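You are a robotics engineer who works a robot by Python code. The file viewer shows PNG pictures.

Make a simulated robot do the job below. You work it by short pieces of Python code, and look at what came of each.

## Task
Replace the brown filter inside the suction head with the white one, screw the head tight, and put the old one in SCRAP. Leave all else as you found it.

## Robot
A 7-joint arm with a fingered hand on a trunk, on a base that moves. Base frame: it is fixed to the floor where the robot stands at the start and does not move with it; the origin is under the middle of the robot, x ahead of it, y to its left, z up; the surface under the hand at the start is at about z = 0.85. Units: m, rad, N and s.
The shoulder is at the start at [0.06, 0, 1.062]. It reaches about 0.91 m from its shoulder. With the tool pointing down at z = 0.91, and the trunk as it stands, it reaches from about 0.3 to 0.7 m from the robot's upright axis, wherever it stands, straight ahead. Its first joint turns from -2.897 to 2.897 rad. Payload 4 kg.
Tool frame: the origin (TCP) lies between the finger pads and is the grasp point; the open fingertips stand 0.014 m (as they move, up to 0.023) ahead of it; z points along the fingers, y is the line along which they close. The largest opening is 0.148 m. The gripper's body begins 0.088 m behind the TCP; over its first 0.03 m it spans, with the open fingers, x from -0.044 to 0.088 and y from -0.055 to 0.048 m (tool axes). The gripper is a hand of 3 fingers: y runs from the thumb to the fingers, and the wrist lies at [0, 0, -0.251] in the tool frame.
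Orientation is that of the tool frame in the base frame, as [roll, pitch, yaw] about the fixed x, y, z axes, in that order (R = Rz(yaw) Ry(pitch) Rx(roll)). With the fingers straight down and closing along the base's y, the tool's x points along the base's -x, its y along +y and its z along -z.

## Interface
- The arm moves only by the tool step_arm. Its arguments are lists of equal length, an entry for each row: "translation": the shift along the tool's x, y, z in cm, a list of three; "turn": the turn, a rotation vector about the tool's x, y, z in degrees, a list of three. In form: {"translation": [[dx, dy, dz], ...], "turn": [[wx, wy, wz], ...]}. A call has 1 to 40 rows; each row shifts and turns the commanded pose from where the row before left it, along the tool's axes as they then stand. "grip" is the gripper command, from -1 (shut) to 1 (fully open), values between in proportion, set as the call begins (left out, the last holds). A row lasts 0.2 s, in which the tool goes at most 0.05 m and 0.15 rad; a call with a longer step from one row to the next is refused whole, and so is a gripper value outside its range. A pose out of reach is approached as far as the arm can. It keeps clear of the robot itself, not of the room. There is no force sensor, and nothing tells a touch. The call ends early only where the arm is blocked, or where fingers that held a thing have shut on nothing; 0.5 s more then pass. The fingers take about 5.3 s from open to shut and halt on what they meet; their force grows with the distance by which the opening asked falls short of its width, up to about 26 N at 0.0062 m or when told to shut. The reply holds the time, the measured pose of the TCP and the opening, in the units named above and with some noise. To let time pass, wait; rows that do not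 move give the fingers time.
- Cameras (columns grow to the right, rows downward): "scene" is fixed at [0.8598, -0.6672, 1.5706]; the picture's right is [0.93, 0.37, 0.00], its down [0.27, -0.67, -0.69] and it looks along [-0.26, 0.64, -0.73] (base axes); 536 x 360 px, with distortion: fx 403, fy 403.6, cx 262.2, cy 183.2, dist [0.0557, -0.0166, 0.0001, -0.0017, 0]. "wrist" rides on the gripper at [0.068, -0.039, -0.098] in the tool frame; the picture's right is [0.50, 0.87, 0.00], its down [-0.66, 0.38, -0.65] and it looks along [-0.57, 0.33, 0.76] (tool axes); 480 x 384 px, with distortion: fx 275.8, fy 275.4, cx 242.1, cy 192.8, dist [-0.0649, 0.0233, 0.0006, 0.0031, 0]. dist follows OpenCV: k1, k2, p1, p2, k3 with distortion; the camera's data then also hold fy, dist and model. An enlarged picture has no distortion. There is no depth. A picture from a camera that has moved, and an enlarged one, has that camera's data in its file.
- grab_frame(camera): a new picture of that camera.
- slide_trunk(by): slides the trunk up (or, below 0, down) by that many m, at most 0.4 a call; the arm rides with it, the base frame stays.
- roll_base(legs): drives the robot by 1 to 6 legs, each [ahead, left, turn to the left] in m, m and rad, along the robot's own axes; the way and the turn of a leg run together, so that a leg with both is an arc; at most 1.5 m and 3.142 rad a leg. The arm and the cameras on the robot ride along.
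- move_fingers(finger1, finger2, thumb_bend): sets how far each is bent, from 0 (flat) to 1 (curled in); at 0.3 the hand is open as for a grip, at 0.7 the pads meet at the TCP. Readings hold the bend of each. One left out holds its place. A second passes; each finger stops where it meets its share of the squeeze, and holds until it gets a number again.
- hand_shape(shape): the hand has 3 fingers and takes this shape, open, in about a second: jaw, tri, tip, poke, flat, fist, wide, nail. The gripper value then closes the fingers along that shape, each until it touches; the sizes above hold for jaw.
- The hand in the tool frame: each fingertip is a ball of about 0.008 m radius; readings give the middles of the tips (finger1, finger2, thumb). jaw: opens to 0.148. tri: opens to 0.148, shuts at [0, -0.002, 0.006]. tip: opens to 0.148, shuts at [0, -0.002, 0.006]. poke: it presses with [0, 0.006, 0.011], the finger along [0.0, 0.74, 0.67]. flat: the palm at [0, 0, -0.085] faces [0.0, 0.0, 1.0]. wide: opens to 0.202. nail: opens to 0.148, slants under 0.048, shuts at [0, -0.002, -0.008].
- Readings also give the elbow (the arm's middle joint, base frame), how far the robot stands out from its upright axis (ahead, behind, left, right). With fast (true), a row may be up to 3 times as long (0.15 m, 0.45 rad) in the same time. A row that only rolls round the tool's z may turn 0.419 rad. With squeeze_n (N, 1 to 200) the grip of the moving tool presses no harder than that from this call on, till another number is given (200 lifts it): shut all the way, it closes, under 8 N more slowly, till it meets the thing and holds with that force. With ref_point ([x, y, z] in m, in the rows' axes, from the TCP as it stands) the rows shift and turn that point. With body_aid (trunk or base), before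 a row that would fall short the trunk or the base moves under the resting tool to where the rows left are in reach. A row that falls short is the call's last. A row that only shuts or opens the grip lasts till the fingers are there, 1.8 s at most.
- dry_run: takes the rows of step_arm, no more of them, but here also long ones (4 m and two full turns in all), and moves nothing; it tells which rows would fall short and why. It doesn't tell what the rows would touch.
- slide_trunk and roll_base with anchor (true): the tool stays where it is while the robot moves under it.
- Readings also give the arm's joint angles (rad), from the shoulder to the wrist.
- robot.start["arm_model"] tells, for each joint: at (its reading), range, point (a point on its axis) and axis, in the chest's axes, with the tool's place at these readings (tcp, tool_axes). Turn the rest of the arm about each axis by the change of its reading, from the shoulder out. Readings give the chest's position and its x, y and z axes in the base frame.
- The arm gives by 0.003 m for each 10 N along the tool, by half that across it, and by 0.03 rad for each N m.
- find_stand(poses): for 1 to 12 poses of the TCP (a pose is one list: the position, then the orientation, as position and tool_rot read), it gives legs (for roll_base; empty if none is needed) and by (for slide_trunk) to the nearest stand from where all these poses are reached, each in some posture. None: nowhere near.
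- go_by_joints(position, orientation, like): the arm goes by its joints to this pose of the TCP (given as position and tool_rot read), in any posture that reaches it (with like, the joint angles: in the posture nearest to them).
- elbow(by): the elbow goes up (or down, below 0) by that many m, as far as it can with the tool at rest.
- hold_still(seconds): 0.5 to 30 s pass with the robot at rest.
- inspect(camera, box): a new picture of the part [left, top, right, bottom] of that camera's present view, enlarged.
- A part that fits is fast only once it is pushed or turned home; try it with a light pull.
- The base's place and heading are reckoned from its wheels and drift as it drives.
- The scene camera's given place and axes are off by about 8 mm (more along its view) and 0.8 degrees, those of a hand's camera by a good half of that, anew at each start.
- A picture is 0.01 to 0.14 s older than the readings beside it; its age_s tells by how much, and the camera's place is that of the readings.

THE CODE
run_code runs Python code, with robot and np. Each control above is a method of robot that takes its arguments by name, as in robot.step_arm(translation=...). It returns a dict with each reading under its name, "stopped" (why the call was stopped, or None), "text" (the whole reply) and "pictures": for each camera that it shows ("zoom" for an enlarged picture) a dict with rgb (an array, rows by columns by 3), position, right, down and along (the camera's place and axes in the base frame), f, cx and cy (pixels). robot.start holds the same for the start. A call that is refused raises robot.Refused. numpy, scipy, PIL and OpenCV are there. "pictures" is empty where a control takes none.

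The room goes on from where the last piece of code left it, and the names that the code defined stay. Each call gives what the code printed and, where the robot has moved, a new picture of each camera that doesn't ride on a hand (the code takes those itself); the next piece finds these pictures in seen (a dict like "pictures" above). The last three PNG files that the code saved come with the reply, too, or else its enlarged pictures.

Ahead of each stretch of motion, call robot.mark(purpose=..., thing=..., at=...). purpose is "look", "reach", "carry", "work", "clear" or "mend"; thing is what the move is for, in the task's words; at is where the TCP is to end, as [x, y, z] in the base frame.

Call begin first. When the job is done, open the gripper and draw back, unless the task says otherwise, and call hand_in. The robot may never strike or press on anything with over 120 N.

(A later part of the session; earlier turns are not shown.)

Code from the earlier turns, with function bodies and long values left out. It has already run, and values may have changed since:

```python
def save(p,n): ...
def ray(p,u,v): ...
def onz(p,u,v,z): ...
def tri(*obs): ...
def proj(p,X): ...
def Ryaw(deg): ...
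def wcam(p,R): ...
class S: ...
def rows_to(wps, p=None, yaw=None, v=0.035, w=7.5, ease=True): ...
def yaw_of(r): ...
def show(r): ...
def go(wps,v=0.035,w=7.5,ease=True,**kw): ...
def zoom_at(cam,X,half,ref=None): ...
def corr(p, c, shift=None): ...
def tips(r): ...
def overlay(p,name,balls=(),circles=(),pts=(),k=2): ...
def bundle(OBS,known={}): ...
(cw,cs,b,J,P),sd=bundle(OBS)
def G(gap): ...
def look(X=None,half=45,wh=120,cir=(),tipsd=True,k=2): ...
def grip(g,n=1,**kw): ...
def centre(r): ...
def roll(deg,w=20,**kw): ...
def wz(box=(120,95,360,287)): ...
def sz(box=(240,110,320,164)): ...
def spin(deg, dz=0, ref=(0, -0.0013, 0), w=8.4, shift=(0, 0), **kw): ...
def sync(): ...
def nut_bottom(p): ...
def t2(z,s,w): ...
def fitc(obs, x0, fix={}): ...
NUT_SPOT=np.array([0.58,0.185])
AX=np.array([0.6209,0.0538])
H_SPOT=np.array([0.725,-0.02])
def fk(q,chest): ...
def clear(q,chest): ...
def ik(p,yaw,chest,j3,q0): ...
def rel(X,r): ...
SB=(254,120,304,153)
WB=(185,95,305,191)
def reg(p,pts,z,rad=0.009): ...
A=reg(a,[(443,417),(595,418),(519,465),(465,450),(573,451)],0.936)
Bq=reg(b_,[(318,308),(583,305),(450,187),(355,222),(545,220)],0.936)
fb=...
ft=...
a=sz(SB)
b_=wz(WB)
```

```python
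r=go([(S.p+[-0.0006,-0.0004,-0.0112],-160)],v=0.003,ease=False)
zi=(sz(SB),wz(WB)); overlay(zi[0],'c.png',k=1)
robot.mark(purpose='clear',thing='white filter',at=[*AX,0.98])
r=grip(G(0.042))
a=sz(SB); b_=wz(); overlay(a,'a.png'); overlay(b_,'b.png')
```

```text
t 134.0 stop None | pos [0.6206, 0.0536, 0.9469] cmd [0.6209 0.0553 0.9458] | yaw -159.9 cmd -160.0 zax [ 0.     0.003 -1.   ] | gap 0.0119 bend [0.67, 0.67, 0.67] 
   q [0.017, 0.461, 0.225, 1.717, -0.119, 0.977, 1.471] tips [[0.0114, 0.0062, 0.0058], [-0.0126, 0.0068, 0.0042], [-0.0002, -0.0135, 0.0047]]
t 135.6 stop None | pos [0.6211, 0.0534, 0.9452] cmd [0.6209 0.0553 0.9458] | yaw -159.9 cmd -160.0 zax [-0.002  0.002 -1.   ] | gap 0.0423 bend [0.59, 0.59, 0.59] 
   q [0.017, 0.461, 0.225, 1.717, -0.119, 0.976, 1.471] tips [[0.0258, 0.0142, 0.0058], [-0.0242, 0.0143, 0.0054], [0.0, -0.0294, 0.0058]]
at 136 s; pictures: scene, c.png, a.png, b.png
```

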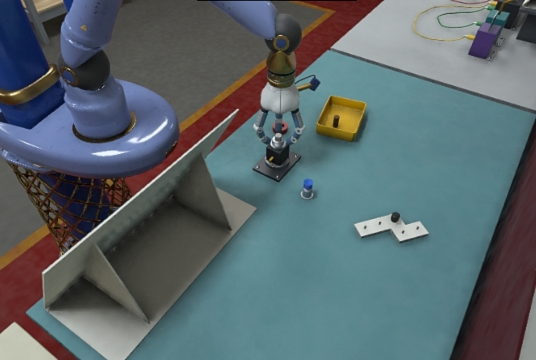

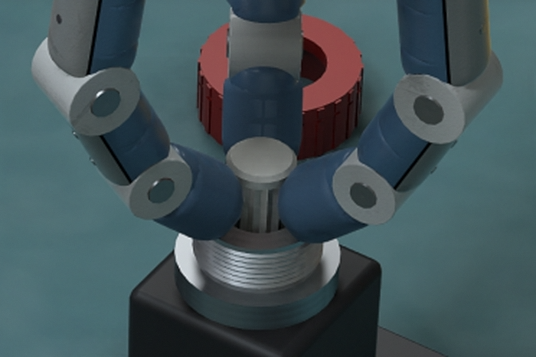

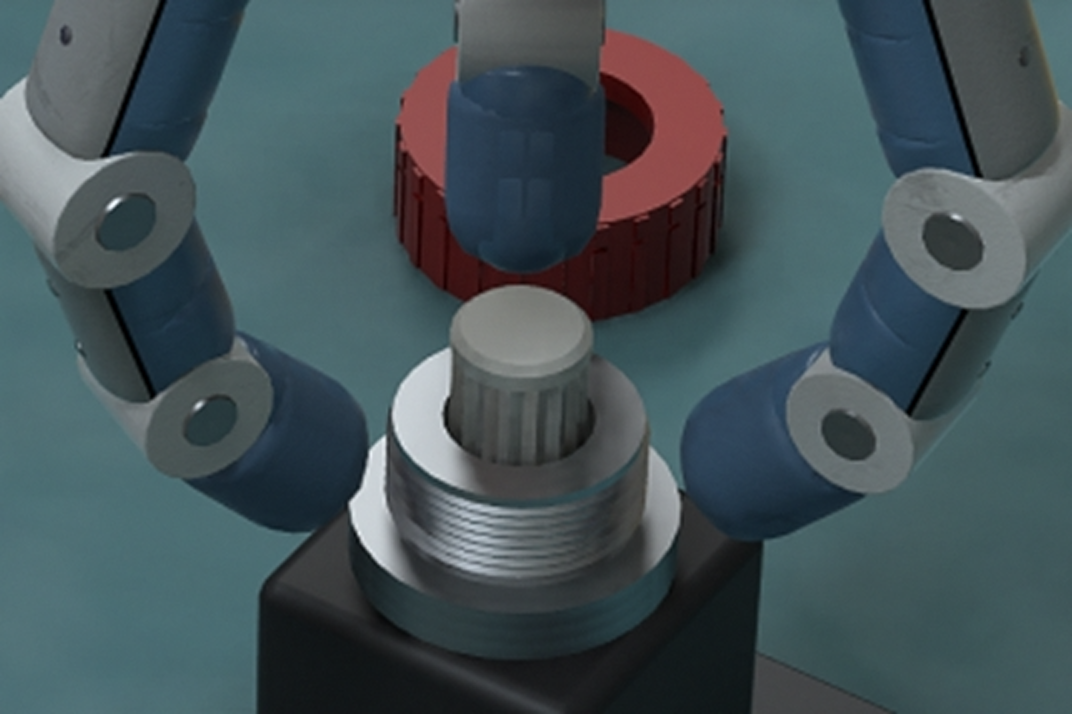

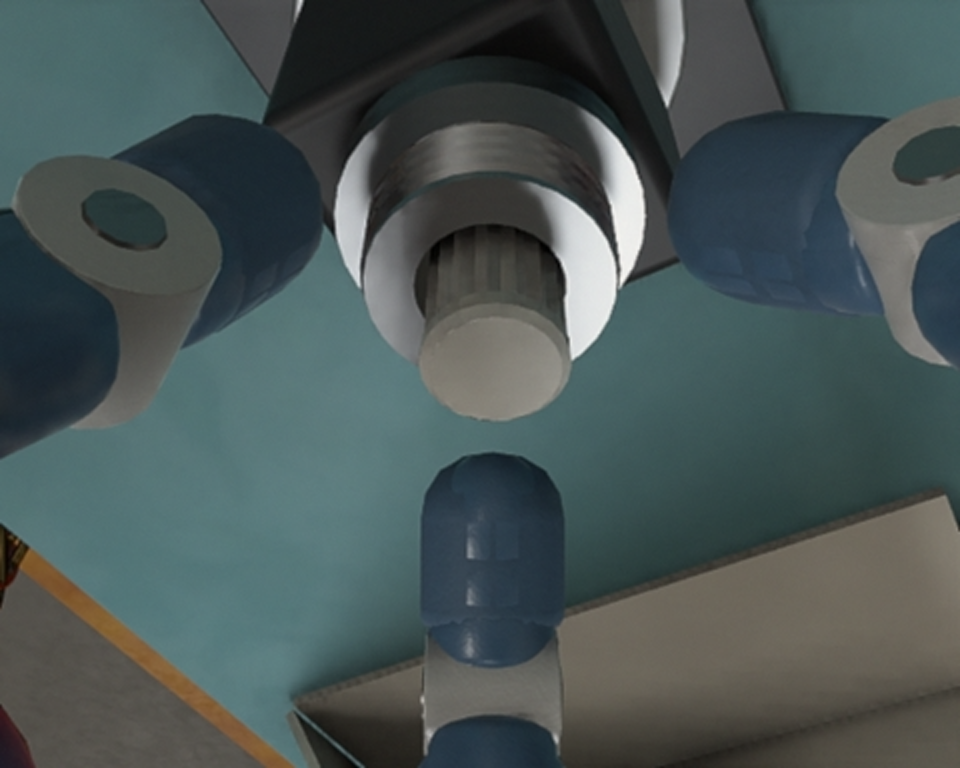

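```python
A=reg(a,[(443,417),(595,418),(519,465),(465,450),(573,451)],0.936); Bq=reg(b_,[(415,285),(566,287),(490,224),(437,243),(545,243)],0.936)
ft=fitc([(A,[(450,331),(594,332),(522,285),(522,378)]),(Bq,[(419,362),(571,362),(495,304),(495,421)])],[*AX,0.95,0.008]); print('top',ft,ft[0][:2]-AX)
assert ft[0][2]<0.9512
HP=np.array([0.7247,-0.0198])
robot.mark(purpose='reach',thing='cup holder of the suction head',at=[*HP,0.871])
sync()
r=go([((*AX,0.97),-160),((0.635,0.043,0.985),-160),((0.69,0.005,0.98),-160),((0.722,-0.018,0.945),-160),((*HP,0.915),-160),((*HP,0.8715),-160)],v=0.025)
a=corr(zoom_at('scene',[*H_SPOT,0.88],40),cs); b_=wz(); overlay(a,'a.png'); overlay(b_,'b.png')
```

```text
reg (array([0.6207, 0.0544, 0.936 , 0.0087]), 5e-05)
  reg (array([0.6216, 0.0536, 0.936 , 0.0087]), 5e-05)
top (array([0.621 , 0.053 , 0.9491, 0.0082]), 0.00014) [ 0.0001 -0.0008]
t 138.4 stop None | pos [0.7255, -0.017, 0.8742] cmd [ 0.7247 -0.0198  0.8715] | yaw -159.9 cmd -160.0 zax [-0.002  0.002 -1.   ] | gap 0.0415 bend [0.59, 0.59, 0.59] 
   q [0.108, 0.831, 0.185, 1.302, -0.157, 1.023, 1.319] tips [[0.0256, 0.0151, 0.0055], [-0.0242, 0.0143, 0.0054], [0.0, -0.0294, 0.0058]]
at 138 s; pictures: scene, a.png, b.png
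```

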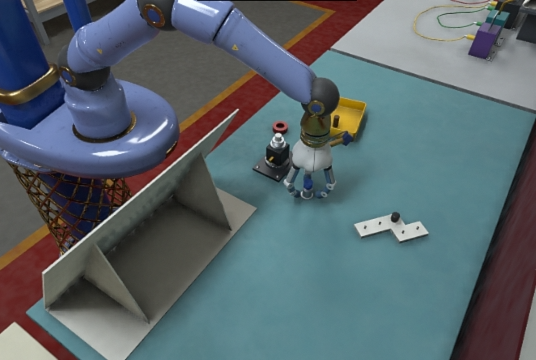

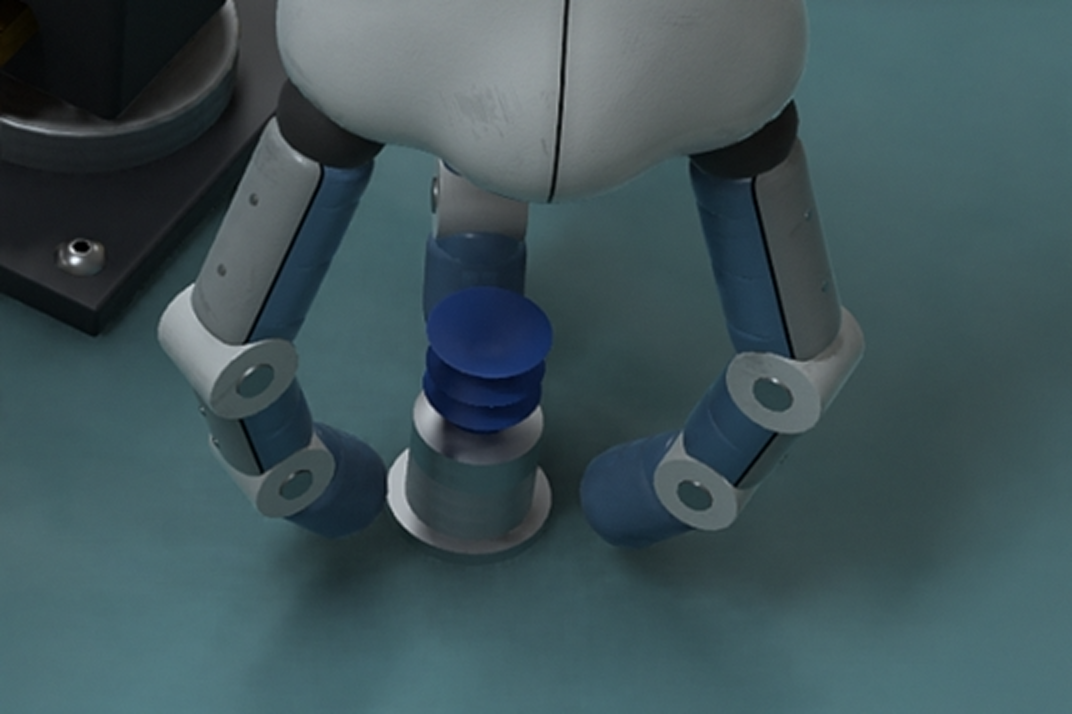

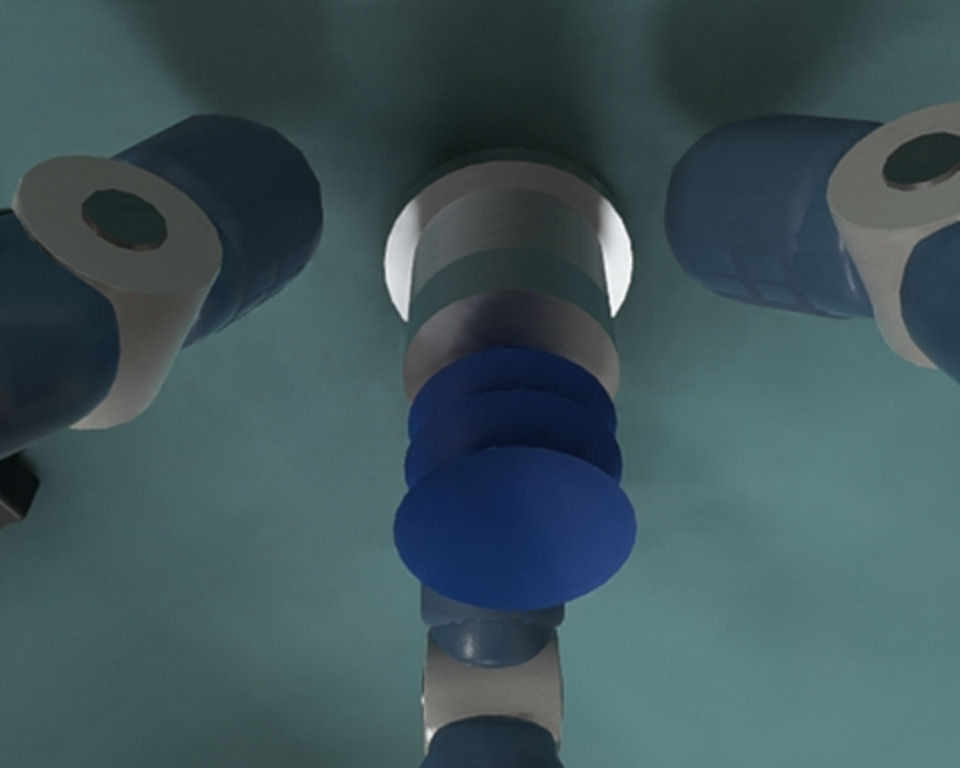

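```python
r=go([(S.p+[-0.0002,-0.0028,-0.002],-160)],ease=False,grip=G(0.034),squeeze_n=12)
r=grip(-1); centre(r)
a=corr(zoom_at('scene',[*H_SPOT,0.88],40),cs); b_=wz(); overlay(a,'a.png'); overlay(b_,'b.png')
```

```text
t 139.1 stop None | pos [0.7247, -0.0218, 0.8717] cmd [ 0.7245 -0.0226  0.8695] | yaw -159.9 cmd -160.0 zax [-0.002  0.002 -1.   ] | gap 0.0364 bend [0.62, 0.61, 0.6] 
   q [0.113, 0.831, 0.183, 1.307, -0.157, 1.016, 1.314] tips [[0.0209, 0.012, 0.0048], [-0.022, 0.0132, 0.005], [0.0004, -0.0252, 0.0043]]
t 140.5 stop None | pos [0.7248, -0.0218, 0.8716] cmd [ 0.7245 -0.0226  0.8695] | yaw -159.9 cmd -160.0 zax [-0.002  0.002 -1.   ] | gap 0.0204 bend [0.67, 0.65, 0.65] 
   q [0.113, 0.831, 0.183, 1.307, -0.157, 1.016, 1.314] tips [[0.0128, 0.007, 0.0049], [-0.0157, 0.0088, 0.0048], [-0.0009, -0.0167, 0.005]]
   grip centre tool [-0.002  -0.0003] base [ 0.7229 -0.0222  0.8667] dia 0.0169
at 141 s; pictures: scene, a.png, b.png
```

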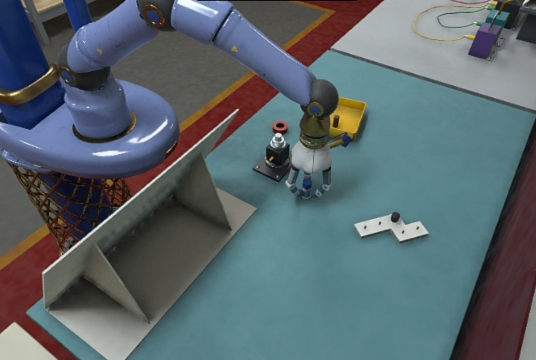

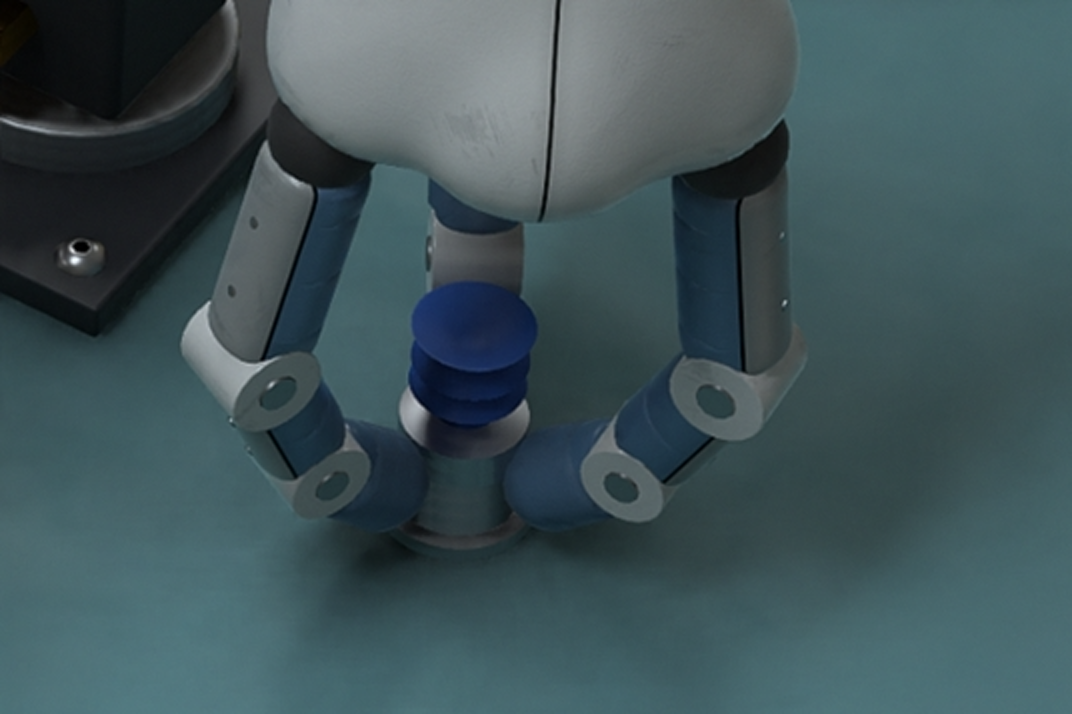

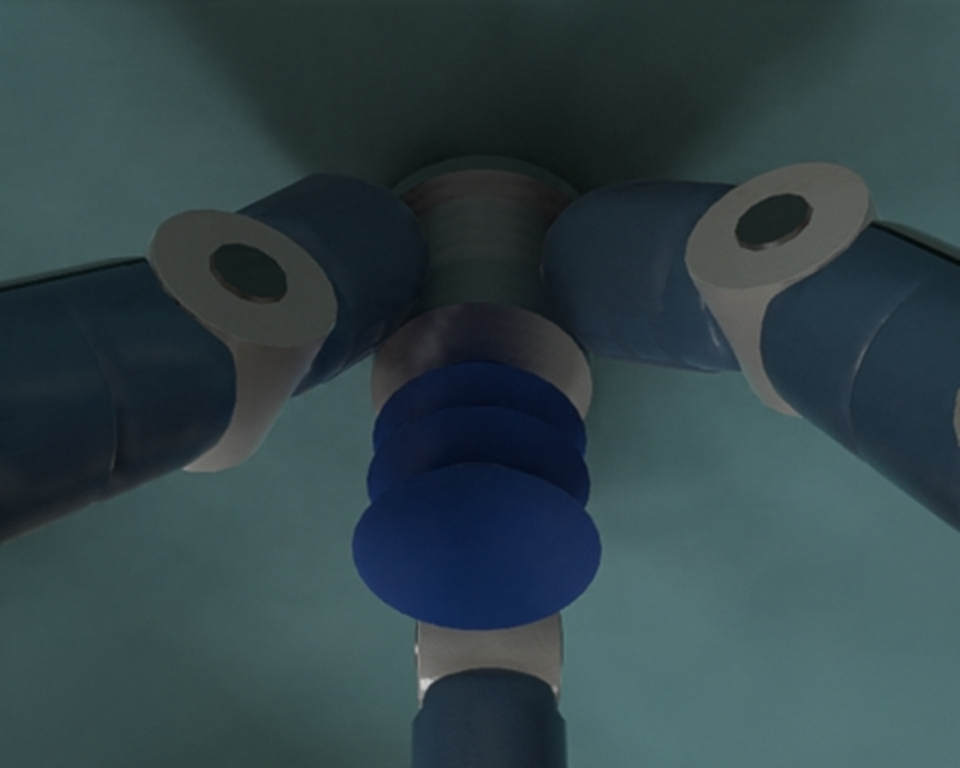

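```python
sync()
robot.mark(purpose='carry',thing='cup holder onto the suction head',at=[0.6225,0.0538,0.953])
X=np.array([0.6225,0.0536])
r=go([(S.p+[0,0,0.05],-160),((0.71,-0.01,0.97),-160),((0.67,0.02,0.992),-160),((0.63,0.048,0.992),-160),((*X,0.984),-160),((*X,0.972),-160)],v=0.025); centre(r)
SB2=(251,113,307,150); WB2=(165,95,325,223)
a=sz(SB2); b_=wz((140,95,350,263)); overlay(a,'a.png'); overlay(b_,'b.png')
```

```text
t 143.2 stop None | pos [0.6228, 0.0547, 0.9726] cmd [0.6225 0.0536 0.972 ] | yaw -159.9 cmd -160.0 zax [-0.001  0.    -1.   ] | gap 0.0203 bend [0.66, 0.65, 0.64] 
   q [0.035, 0.433, 0.25, 1.679, -0.119, 1.045, 1.473] tips [[0.0126, 0.0079, 0.0056], [-0.0157, 0.0088, 0.0048], [-0.0009, -0.0167, 0.005]]
   grip centre tool [-0.0018 -0.0002] base [0.621  0.0543 0.9675] dia 0.0171
at 143 s; pictures: scene, a.png, b.png
```

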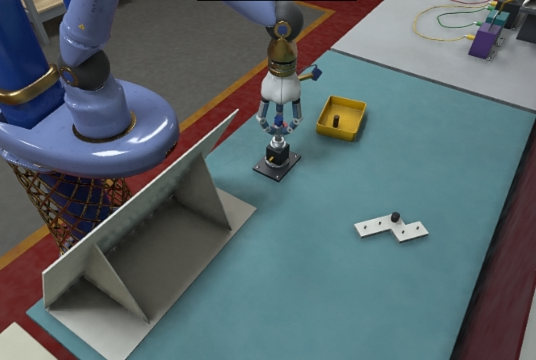

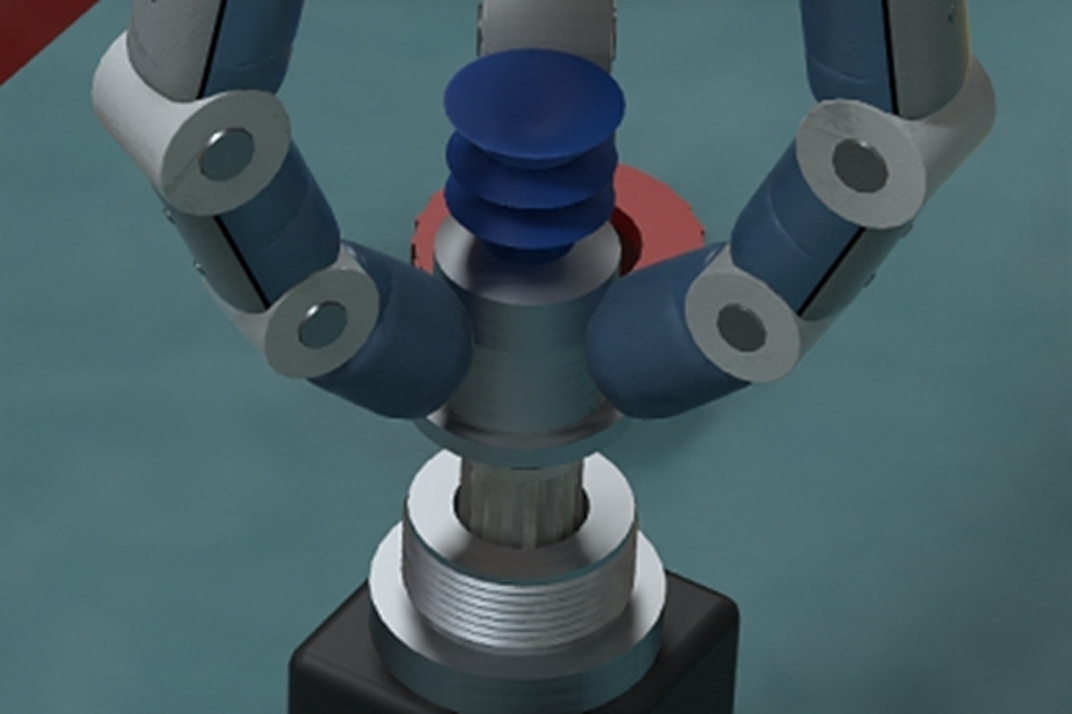

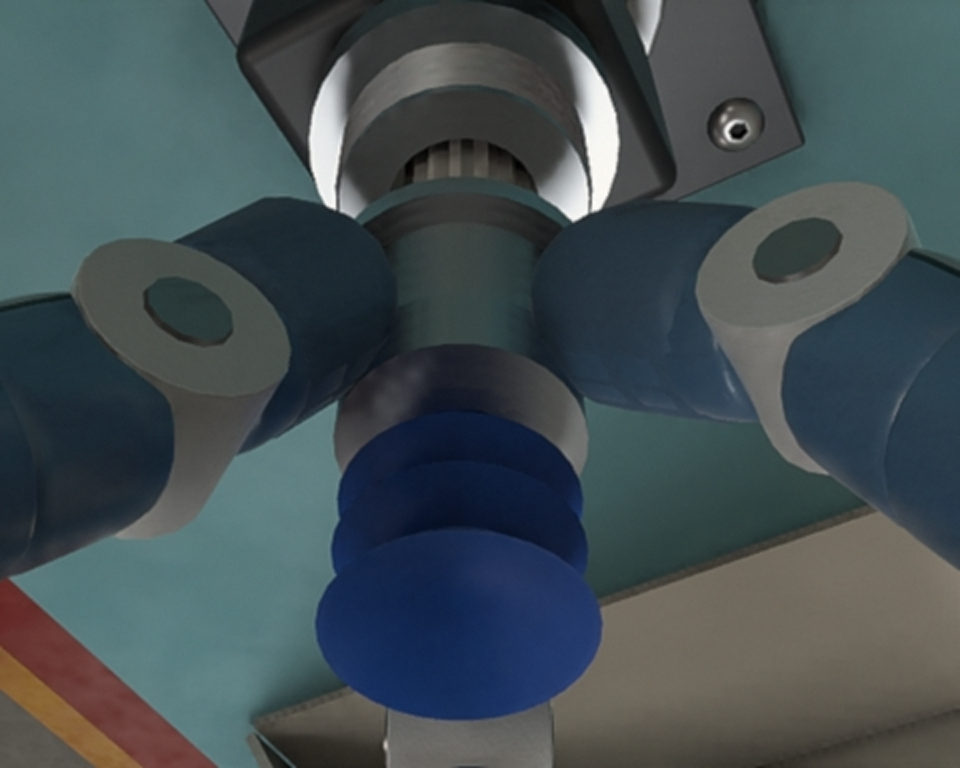

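```python
A=reg(a,[(369,580),(666,584),(517,679),(410,650),(624,652)],0.9233,0.019); Bq=reg(b_,[(308,150),(620,147),(464,0),(352,42),(577,43)],0.9233,0.019)
for n,s_,w_,z,rr in [('cup',[(444,103),(625,104),(534,49),(534,159)],[(316,625),(602,624),(459,529),(459,720)],1.0,0.011),
  ('stem top',[(433,246),(622,248),(528,305),(470,293),(586,294)],[(334,438),(588,437),(461,344),(385,362),(540,363)],0.98,0.0117),
  ('flange bottom',[(522,467),(440,444),(600,448)],[(463,177),(380,200),(548,201)],0.957,0.015)]:
    f=fitc([(A,s_),(Bq,w_)],[*AX,z,rr]); print(n,f,f[0][:2]-AX)
```

```text
reg (array([0.6207, 0.0541, 0.9233, 0.0192]), 0.00026)
  reg (array([0.6204, 0.0541, 0.9233, 0.0194]), 7e-05)
cup (array([0.6205, 0.0533, 1.0002, 0.0111]), 0.00021) [-0.0004 -0.0005]
stem top (array([0.6205, 0.0533, 0.9781, 0.0116]), 0.00021) [-0.0004 -0.0005]
flange bottom (array([0.6205, 0.0533, 0.9548, 0.0146]), 5e-05) [-0.0004 -0.0005]
at 143 s; pictures: none, as the robot has not moved
```

```python
z0=S.r['position'][2]
r=go([(S.p+[0.0002,0.0001,-0.0185],-160)],v=0.003,ease=False)
a=sz(SB2); b_=wz((140,95,350,263)); overlay(a,'a.png'); overlay(b_,'b.png')
```

```text
t 145.1 stop None | pos [0.6217, 0.0535, 0.9535] cmd [0.6227 0.0537 0.9535] | yaw -159.9 cmd -160.0 zax [ 0.     0.003 -1.   ] | gap 0.0203 bend [0.66, 0.65, 0.64] 
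   q [0.03, 0.454, 0.243, 1.707, -0.124, 0.997, 1.477] tips [[0.0126, 0.0079, 0.0056], [-0.0157, 0.0088, 0.0048], [-0.0009, -0.0167, 0.005]]
at 145 s; pictures: scene, a.png, b.png
```

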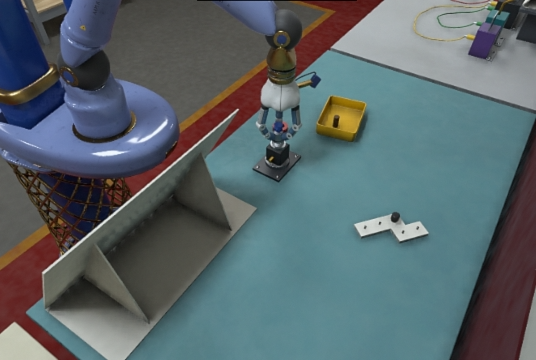

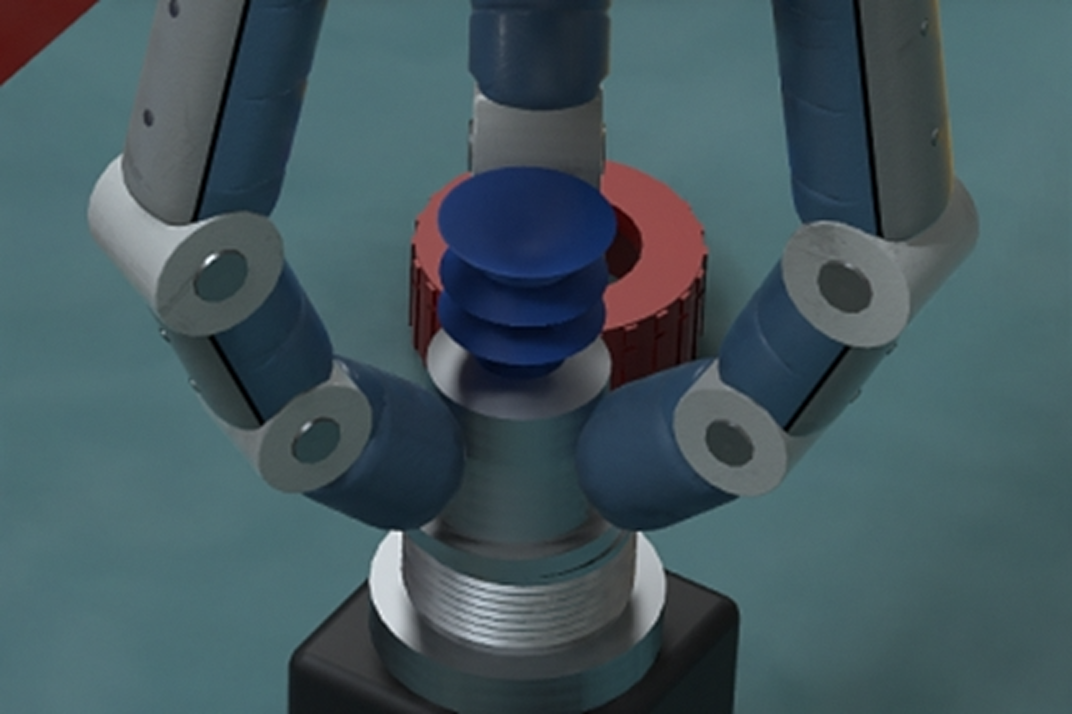

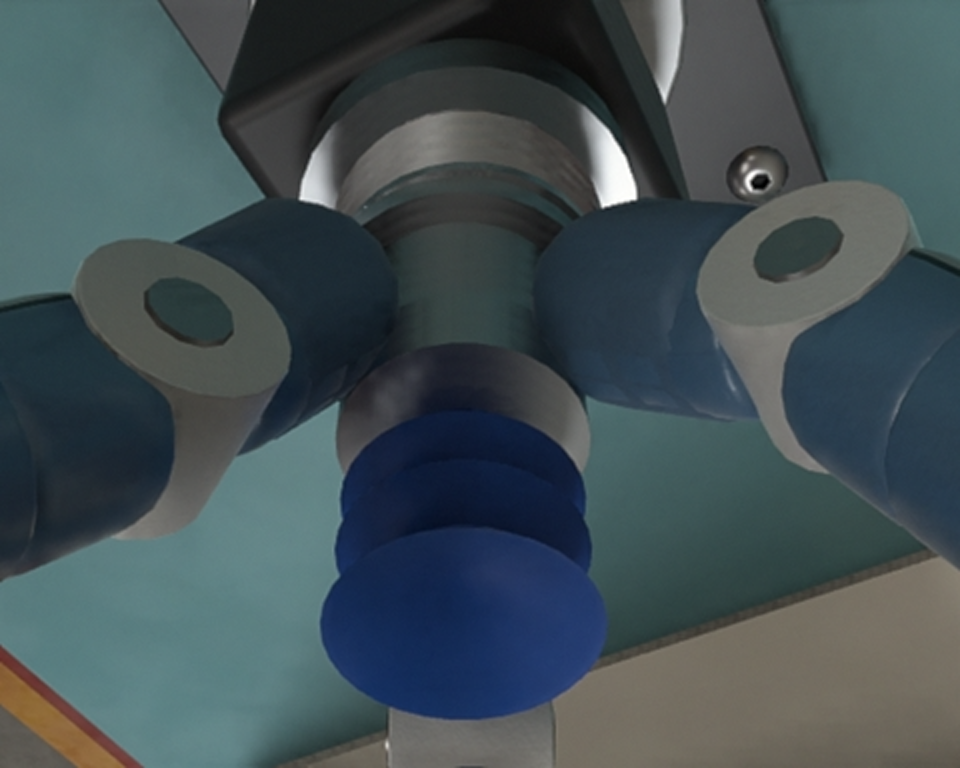

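```python
r=go([(S.p+[0.0006,0.0005,-0.0007],-160)],ease=False)
robot.mark(purpose='clear',thing='cup holder of the suction head',at=[*AX,1.01])
r=grip(G(0.056))
a=sz(SB2); b_=wz((140,95,350,263)); overlay(a,'a.png'); overlay(b_,'b.png')
```

```text
t 145.6 stop None | pos [0.6227, 0.0549, 0.9515] cmd [0.6233 0.0542 0.9528] | yaw -159.9 cmd -160.0 zax [-0.002  0.002 -1.   ] | gap 0.0206 bend [0.67, 0.64, 0.64] 
   q [0.028, 0.457, 0.243, 1.703, -0.126, 0.997, 1.478] tips [[0.013, 0.0081, 0.0056], [-0.0166, 0.0096, 0.0053], [-0.0009, -0.0167, 0.005]]
t 146.9 stop None | pos [0.6216, 0.0545, 0.9518] cmd [0.6233 0.0542 0.9528] | yaw -159.9 cmd -160.0 zax [-0.002  0.002 -1.   ] | gap 0.0566 bend [0.55, 0.55, 0.54] 
   q [0.028, 0.457, 0.243, 1.703, -0.126, 0.995, 1.478] tips [[0.0315, 0.0186, 0.0054], [-0.0302, 0.018, 0.006], [-0.0007, -0.0366, 0.0049]]
at 147 s; pictures: scene, a.png, b.png
```

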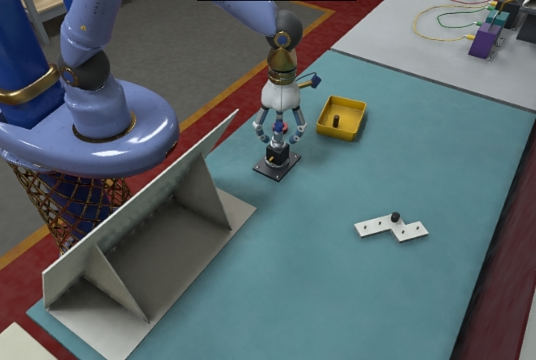

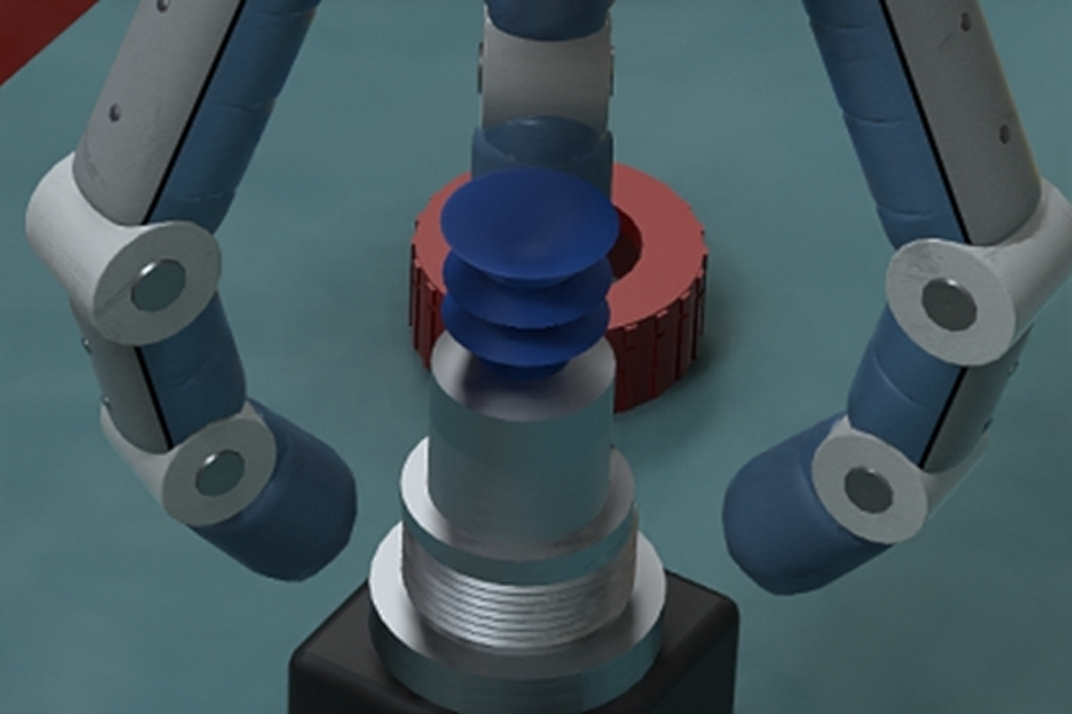

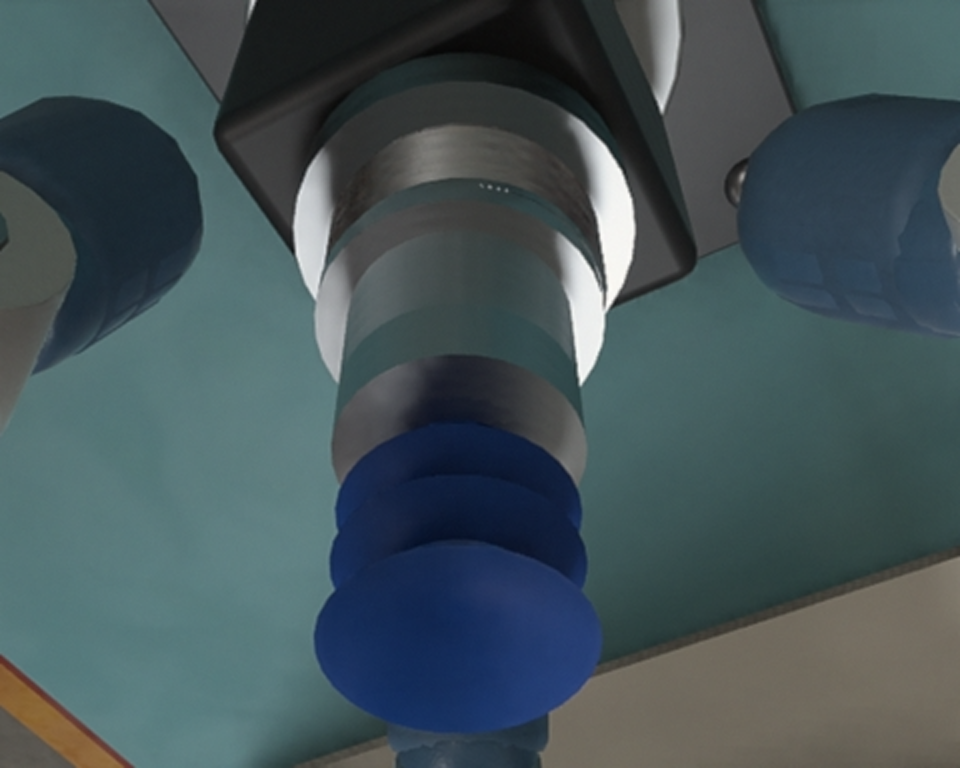

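```python
A=reg(a,[(369,580),(666,584),(517,679),(410,650),(624,652)],0.9233,0.019); Bq=reg(b_,[(293,232),(636,230),(464,81),(342,125),(588,125)],0.9233,0.019)
f=fitc([(A,[(441,222),(620,224),(530,167),(530,279)]),(Bq,[(314,637),(602,637),(458,541),(458,731)])],[*AX,0.98,0.011]); print('cup',f,f[0][:2]-AX); CUP=f[0]
NP=np.array([0.5802,0.1855]); sync()
robot.mark(purpose='reach',thing='red nut of the suction head',at=[*NP,0.8665])
r=go([((*AX,0.985),-158),((0.62,0.058,1.012),-150),((0.603,0.125,1.01),-115),((0.584,0.177,0.965),-75),((*NP,0.905),-42),((*NP,0.872),-40)],v=0.028,w=8.3)
a=corr(zoom_at('scene',[*NUT_SPOT,0.87],40),cs); b_=wz(); overlay(a,'a.png'); overlay(b_,'b.png')
```

```text
reg (array([0.6207, 0.0541, 0.9233, 0.0192]), 0.00026)
  reg (array([0.6216, 0.0544, 0.9233, 0.0192]), 8e-05)
cup (array([0.6207, 0.0541, 0.9813, 0.0111]), 0.00013) [-0.0002  0.0003]
t 151.1 stop None | pos [0.579, 0.184, 0.8717] cmd [0.5802 0.1855 0.872 ] | yaw -39.9 cmd -40.0 zax [-0.002 -0.007 -1.   ] | gap 0.0572 bend [0.55, 0.55, 0.54] 
   q [0.012, 0.663, 0.621, 1.778, -0.496, 0.866, -0.033] tips [[0.0315, 0.0186, 0.0054], [-0.0308, 0.019, 0.0059], [-0.0007, -0.0366, 0.0049]]
at 151 s; pictures: scene, a.png, b.png
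```

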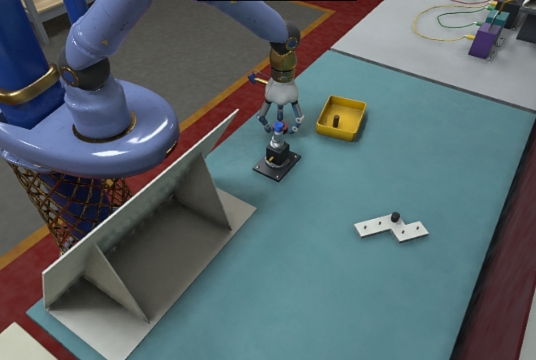

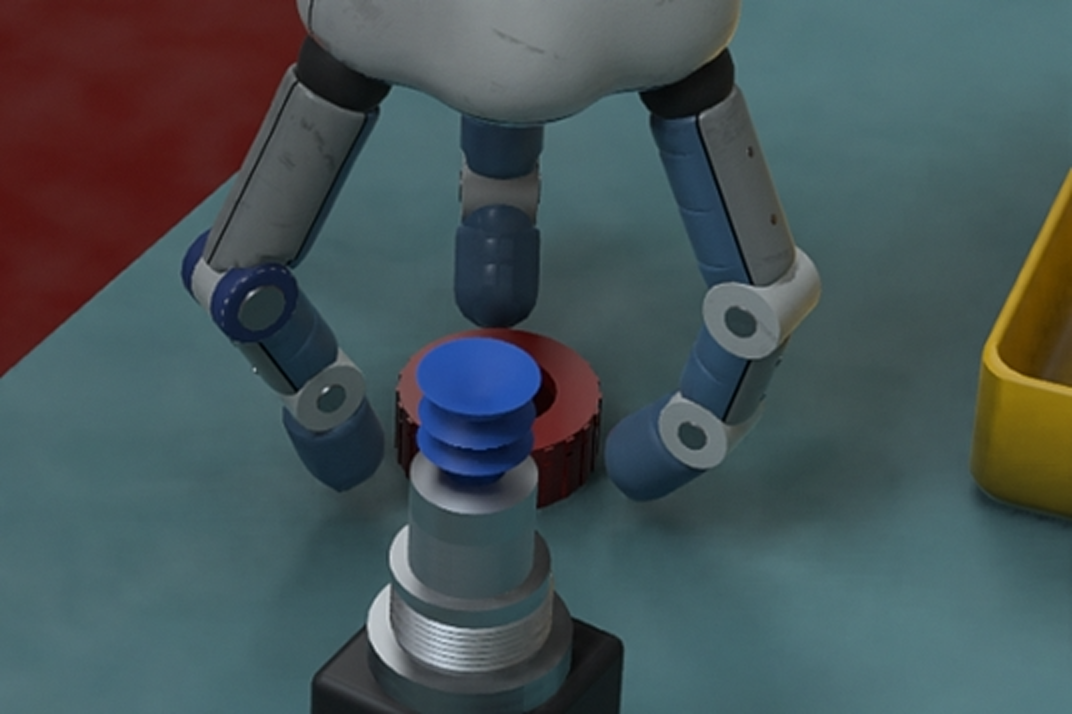

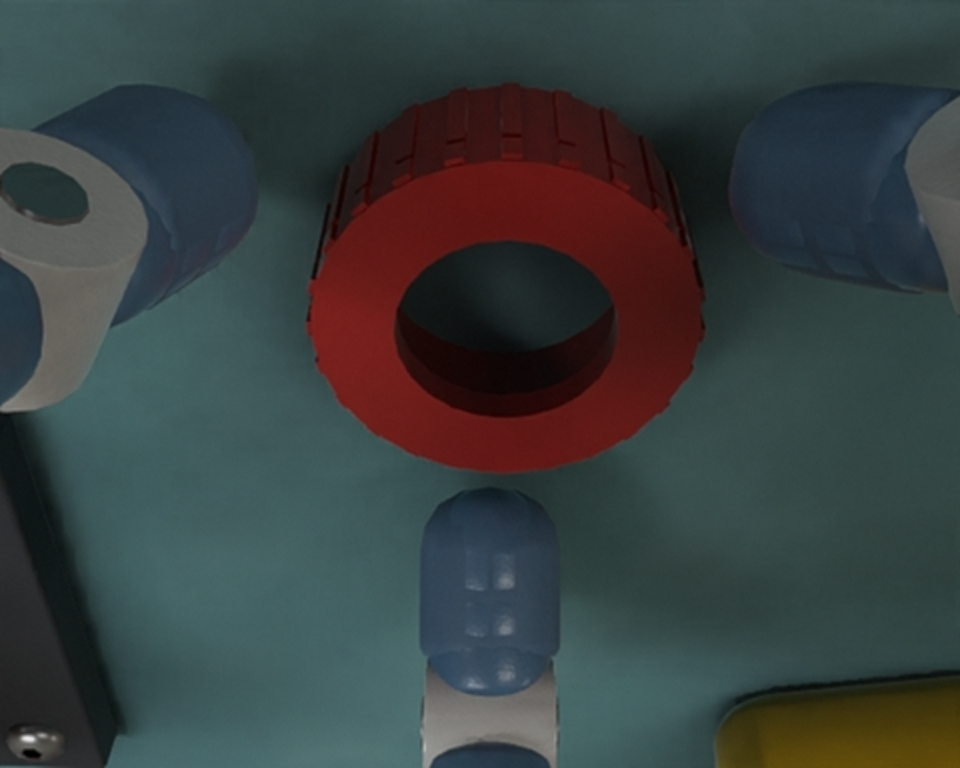

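```python
r=go([(S.p+[0,0.0008,-0.0053],-40)],v=0.003,ease=False,grip=G(0.05),squeeze_n=14)
r=grip(-1); c=centre(r)
assert 0.033<r['finger_gap']<0.045
overlay(wz(),'c.png',k=1)
off=(c-np.array(r['position']))[:2]; sync(); X=CUP[:2]-off
robot.mark(purpose='carry',thing='red nut onto the suction head',at=[*X,0.945])
r=go([(S.p+[0,0,0.06],-40),((0.585,0.172,0.985),-40),((0.60,0.125,1.016),-40),((0.618,0.064,1.016),-40),((*X,1.01),-40),((*X,1.0),-40)],v=0.026); centre(r)
SB3=(248,103,310,144)
a=sz(SB3); b_=wz(); overlay(a,'a.png'); overlay(b_,'b.png')
```

```text
t 152.0 stop None | pos [0.5797, 0.1864, 0.8662] cmd [0.5802 0.1863 0.8667] | yaw -40.1 cmd -40.0 zax [ 0.001 -0.007 -1.   ] | gap 0.0472 bend [0.6, 0.6, 0.57] 
   q [0.003, 0.672, 0.614, 1.778, -0.503, 0.855, -0.024] tips [[0.0239, 0.0143, 0.0055], [-0.0233, 0.0139, 0.0052], [-0.0007, -0.0297, 0.005]]
t 153.3 stop None | pos [0.5797, 0.1865, 0.8658] cmd [0.5802 0.1863 0.8667] | yaw -40.0 cmd -40.0 zax [-0.    -0.005 -1.   ] | gap 0.0363 bend [0.61, 0.61, 0.61] 
   q [0.003, 0.674, 0.614, 1.778, -0.503, 0.853, -0.024] tips [[0.0218, 0.0128, 0.0052], [-0.0224, 0.0125, 0.0049], [0.0, -0.0244, 0.0053]]
   grip centre tool [-0.0002  0.0007] base [0.5803 0.1869 0.8607] dia 0.0342
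t 156.4 stop None | pos [0.621, 0.054, 1.0014] cmd [0.62   0.0537 1.    ] | yaw -40.0 cmd -40.0 zax [-0.001 -0.003 -1.   ] | gap 0.0363 bend [0.61, 0.61, 0.6] 
   q [0.361, 0.466, 0.696, 1.635, -0.323, 1.157, -0.459] tips [[0.0218, 0.0128, 0.0052], [-0.0224, 0.0125, 0.0049], [0.0, -0.0244, 0.0053]]
   grip centre tool [-0.0002  0.0007] base [0.6216 0.0544 0.9963] dia 0.0342
at 156 s; pictures: scene, c.png, a.png, b.png
```

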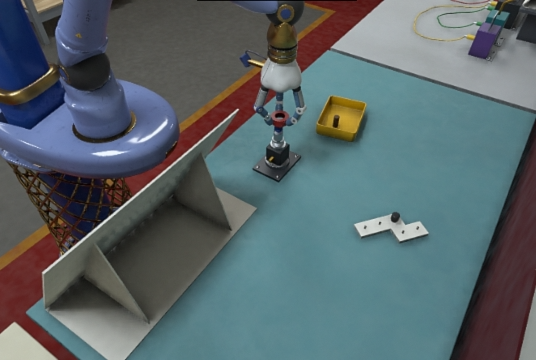

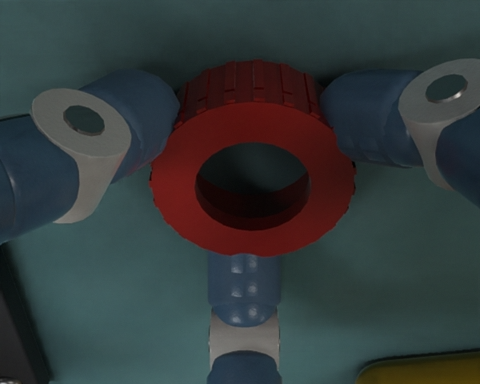

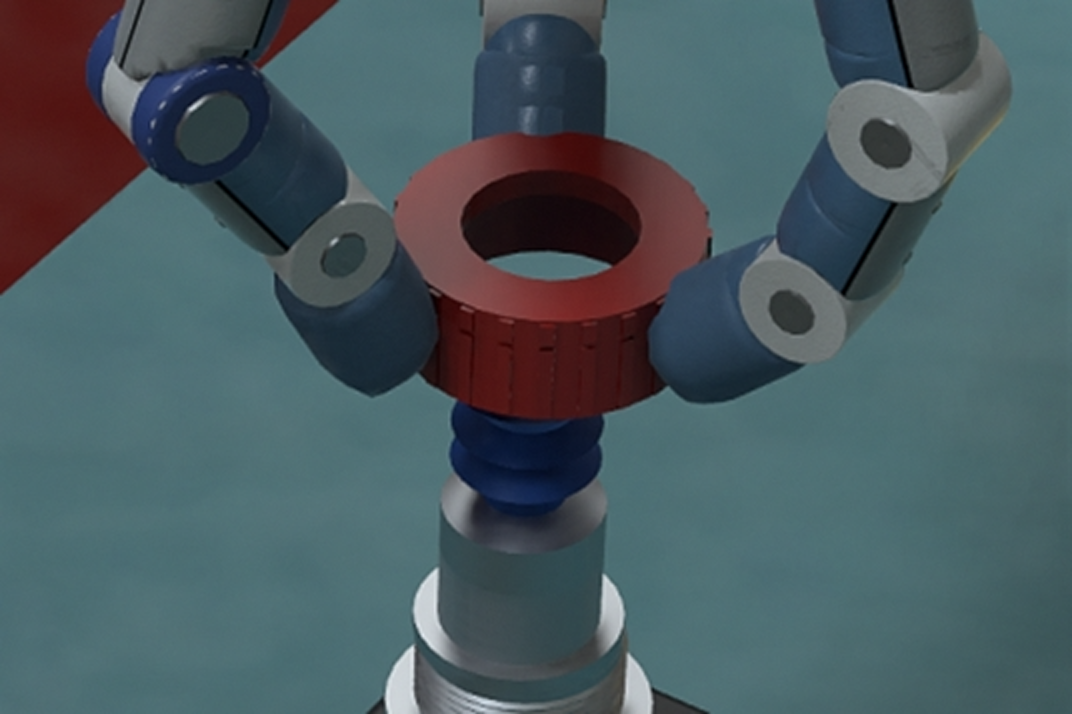

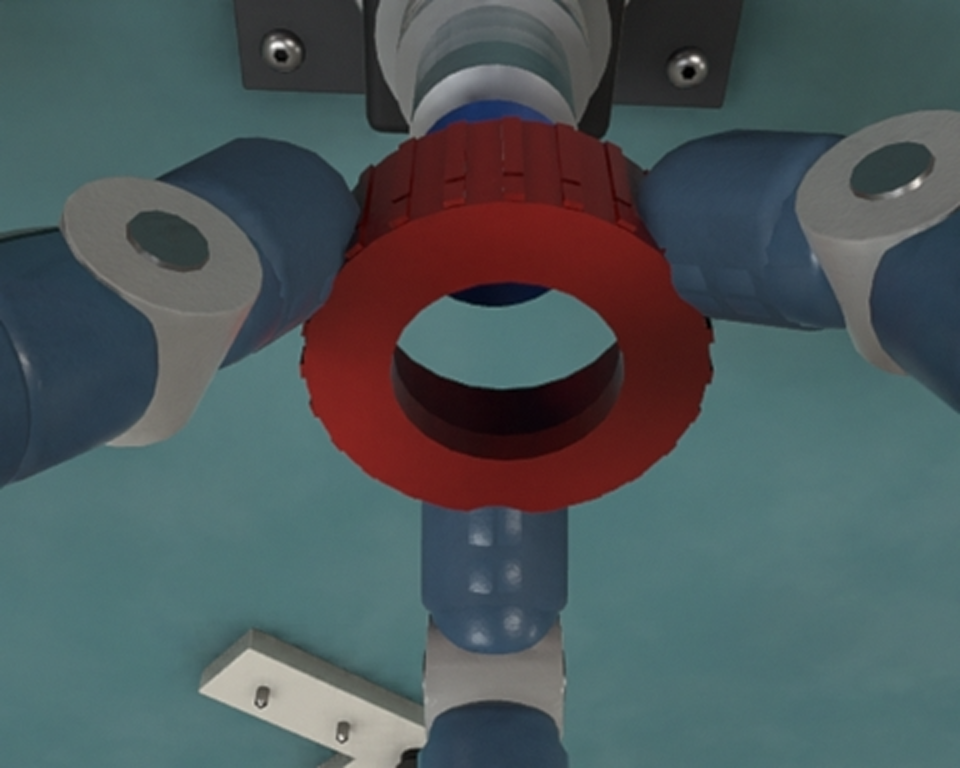

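```python
def regc(p,pts,z,rad,c0):
    c=fitc([(p,pts)],[*AX,z,rad],{2:z,3:rad}); q=dict(p); q['position']=p['position']+np.r_[c0-c[0][:2],0]; print('  reg',c); return q
A=regc(a,[(441,502),(607,503),(523,554)],0.9592,0.0116,CUP[:2]); Bq=regc(b_,[(411,134),(577,130),(494,65),(440,84),(548,84)],0.9592,0.0116,CUP[:2])
f=fitc([(A,[(461,224),(641,227),(551,170),(551,281)]),(Bq,[(391,370),(624,368),(508,282),(508,460)])],[*AX,1.005,0.012]); print('hole',f,f[0][:2]-CUP[:2])
f=fitc([(a,[(461,224),(641,227),(551,170),(551,281)]),(b_,[(391,370),(624,368),(508,282),(508,460)])],[*AX,1.005,0.012]); print('hole',f,f[0][:2]-CUP[:2])
f=fitc([(A,[(547,420),(470,407),(625,407)]),(Bq,[(508,118),(412,139),(605,141)])],[*AX,0.99,0.0213],{3:0.0213}); print('bottom',f,f[0][:2]-CUP[:2])
```

```text
reg (array([0.6203, 0.0542, 0.9592, 0.0116]), 2e-05)
  reg (array([0.619 , 0.0546, 0.9592, 0.0116]), 0.00014)
hole (array([0.6224, 0.0551, 1.0064, 0.0122]), 0.00012) [0.0018 0.0011]
hole (array([0.6216, 0.0558, 1.0058, 0.0122]), 0.00044) [0.0009 0.0017]
bottom (array([0.6222, 0.0549, 0.9903, 0.0213]), 0.00012) [0.0016 0.0008]
at 156 s; pictures: none, as the robot has not moved
```

```python
r=go([(S.p+[-0.0014,-0.001,-0.005],-40),(S.p+[-0.0014,-0.001,-0.017],-40)],v=0.004,ease=False)
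SB4=(248,108,310,149)
a=sz(SB4); b_=wz(); overlay(a,'a.png'); overlay(b_,'b.png')
```

```text
t 157.7 stop None | pos [0.6209, 0.0521, 0.9841] cmd [0.6186 0.0527 0.983 ] | yaw -40.0 cmd -40.0 zax [-0.001 -0.003 -1.   ] | gap 0.0361 bend [0.61, 0.61, 0.61] 
   q [0.358, 0.482, 0.684, 1.669, -0.337, 1.11, -0.45] tips [[0.0218, 0.0128, 0.0052], [-0.0224, 0.0125, 0.0049], [0.0, -0.0244, 0.0053]]
at 158 s; pictures: scene, a.png, b.png
```

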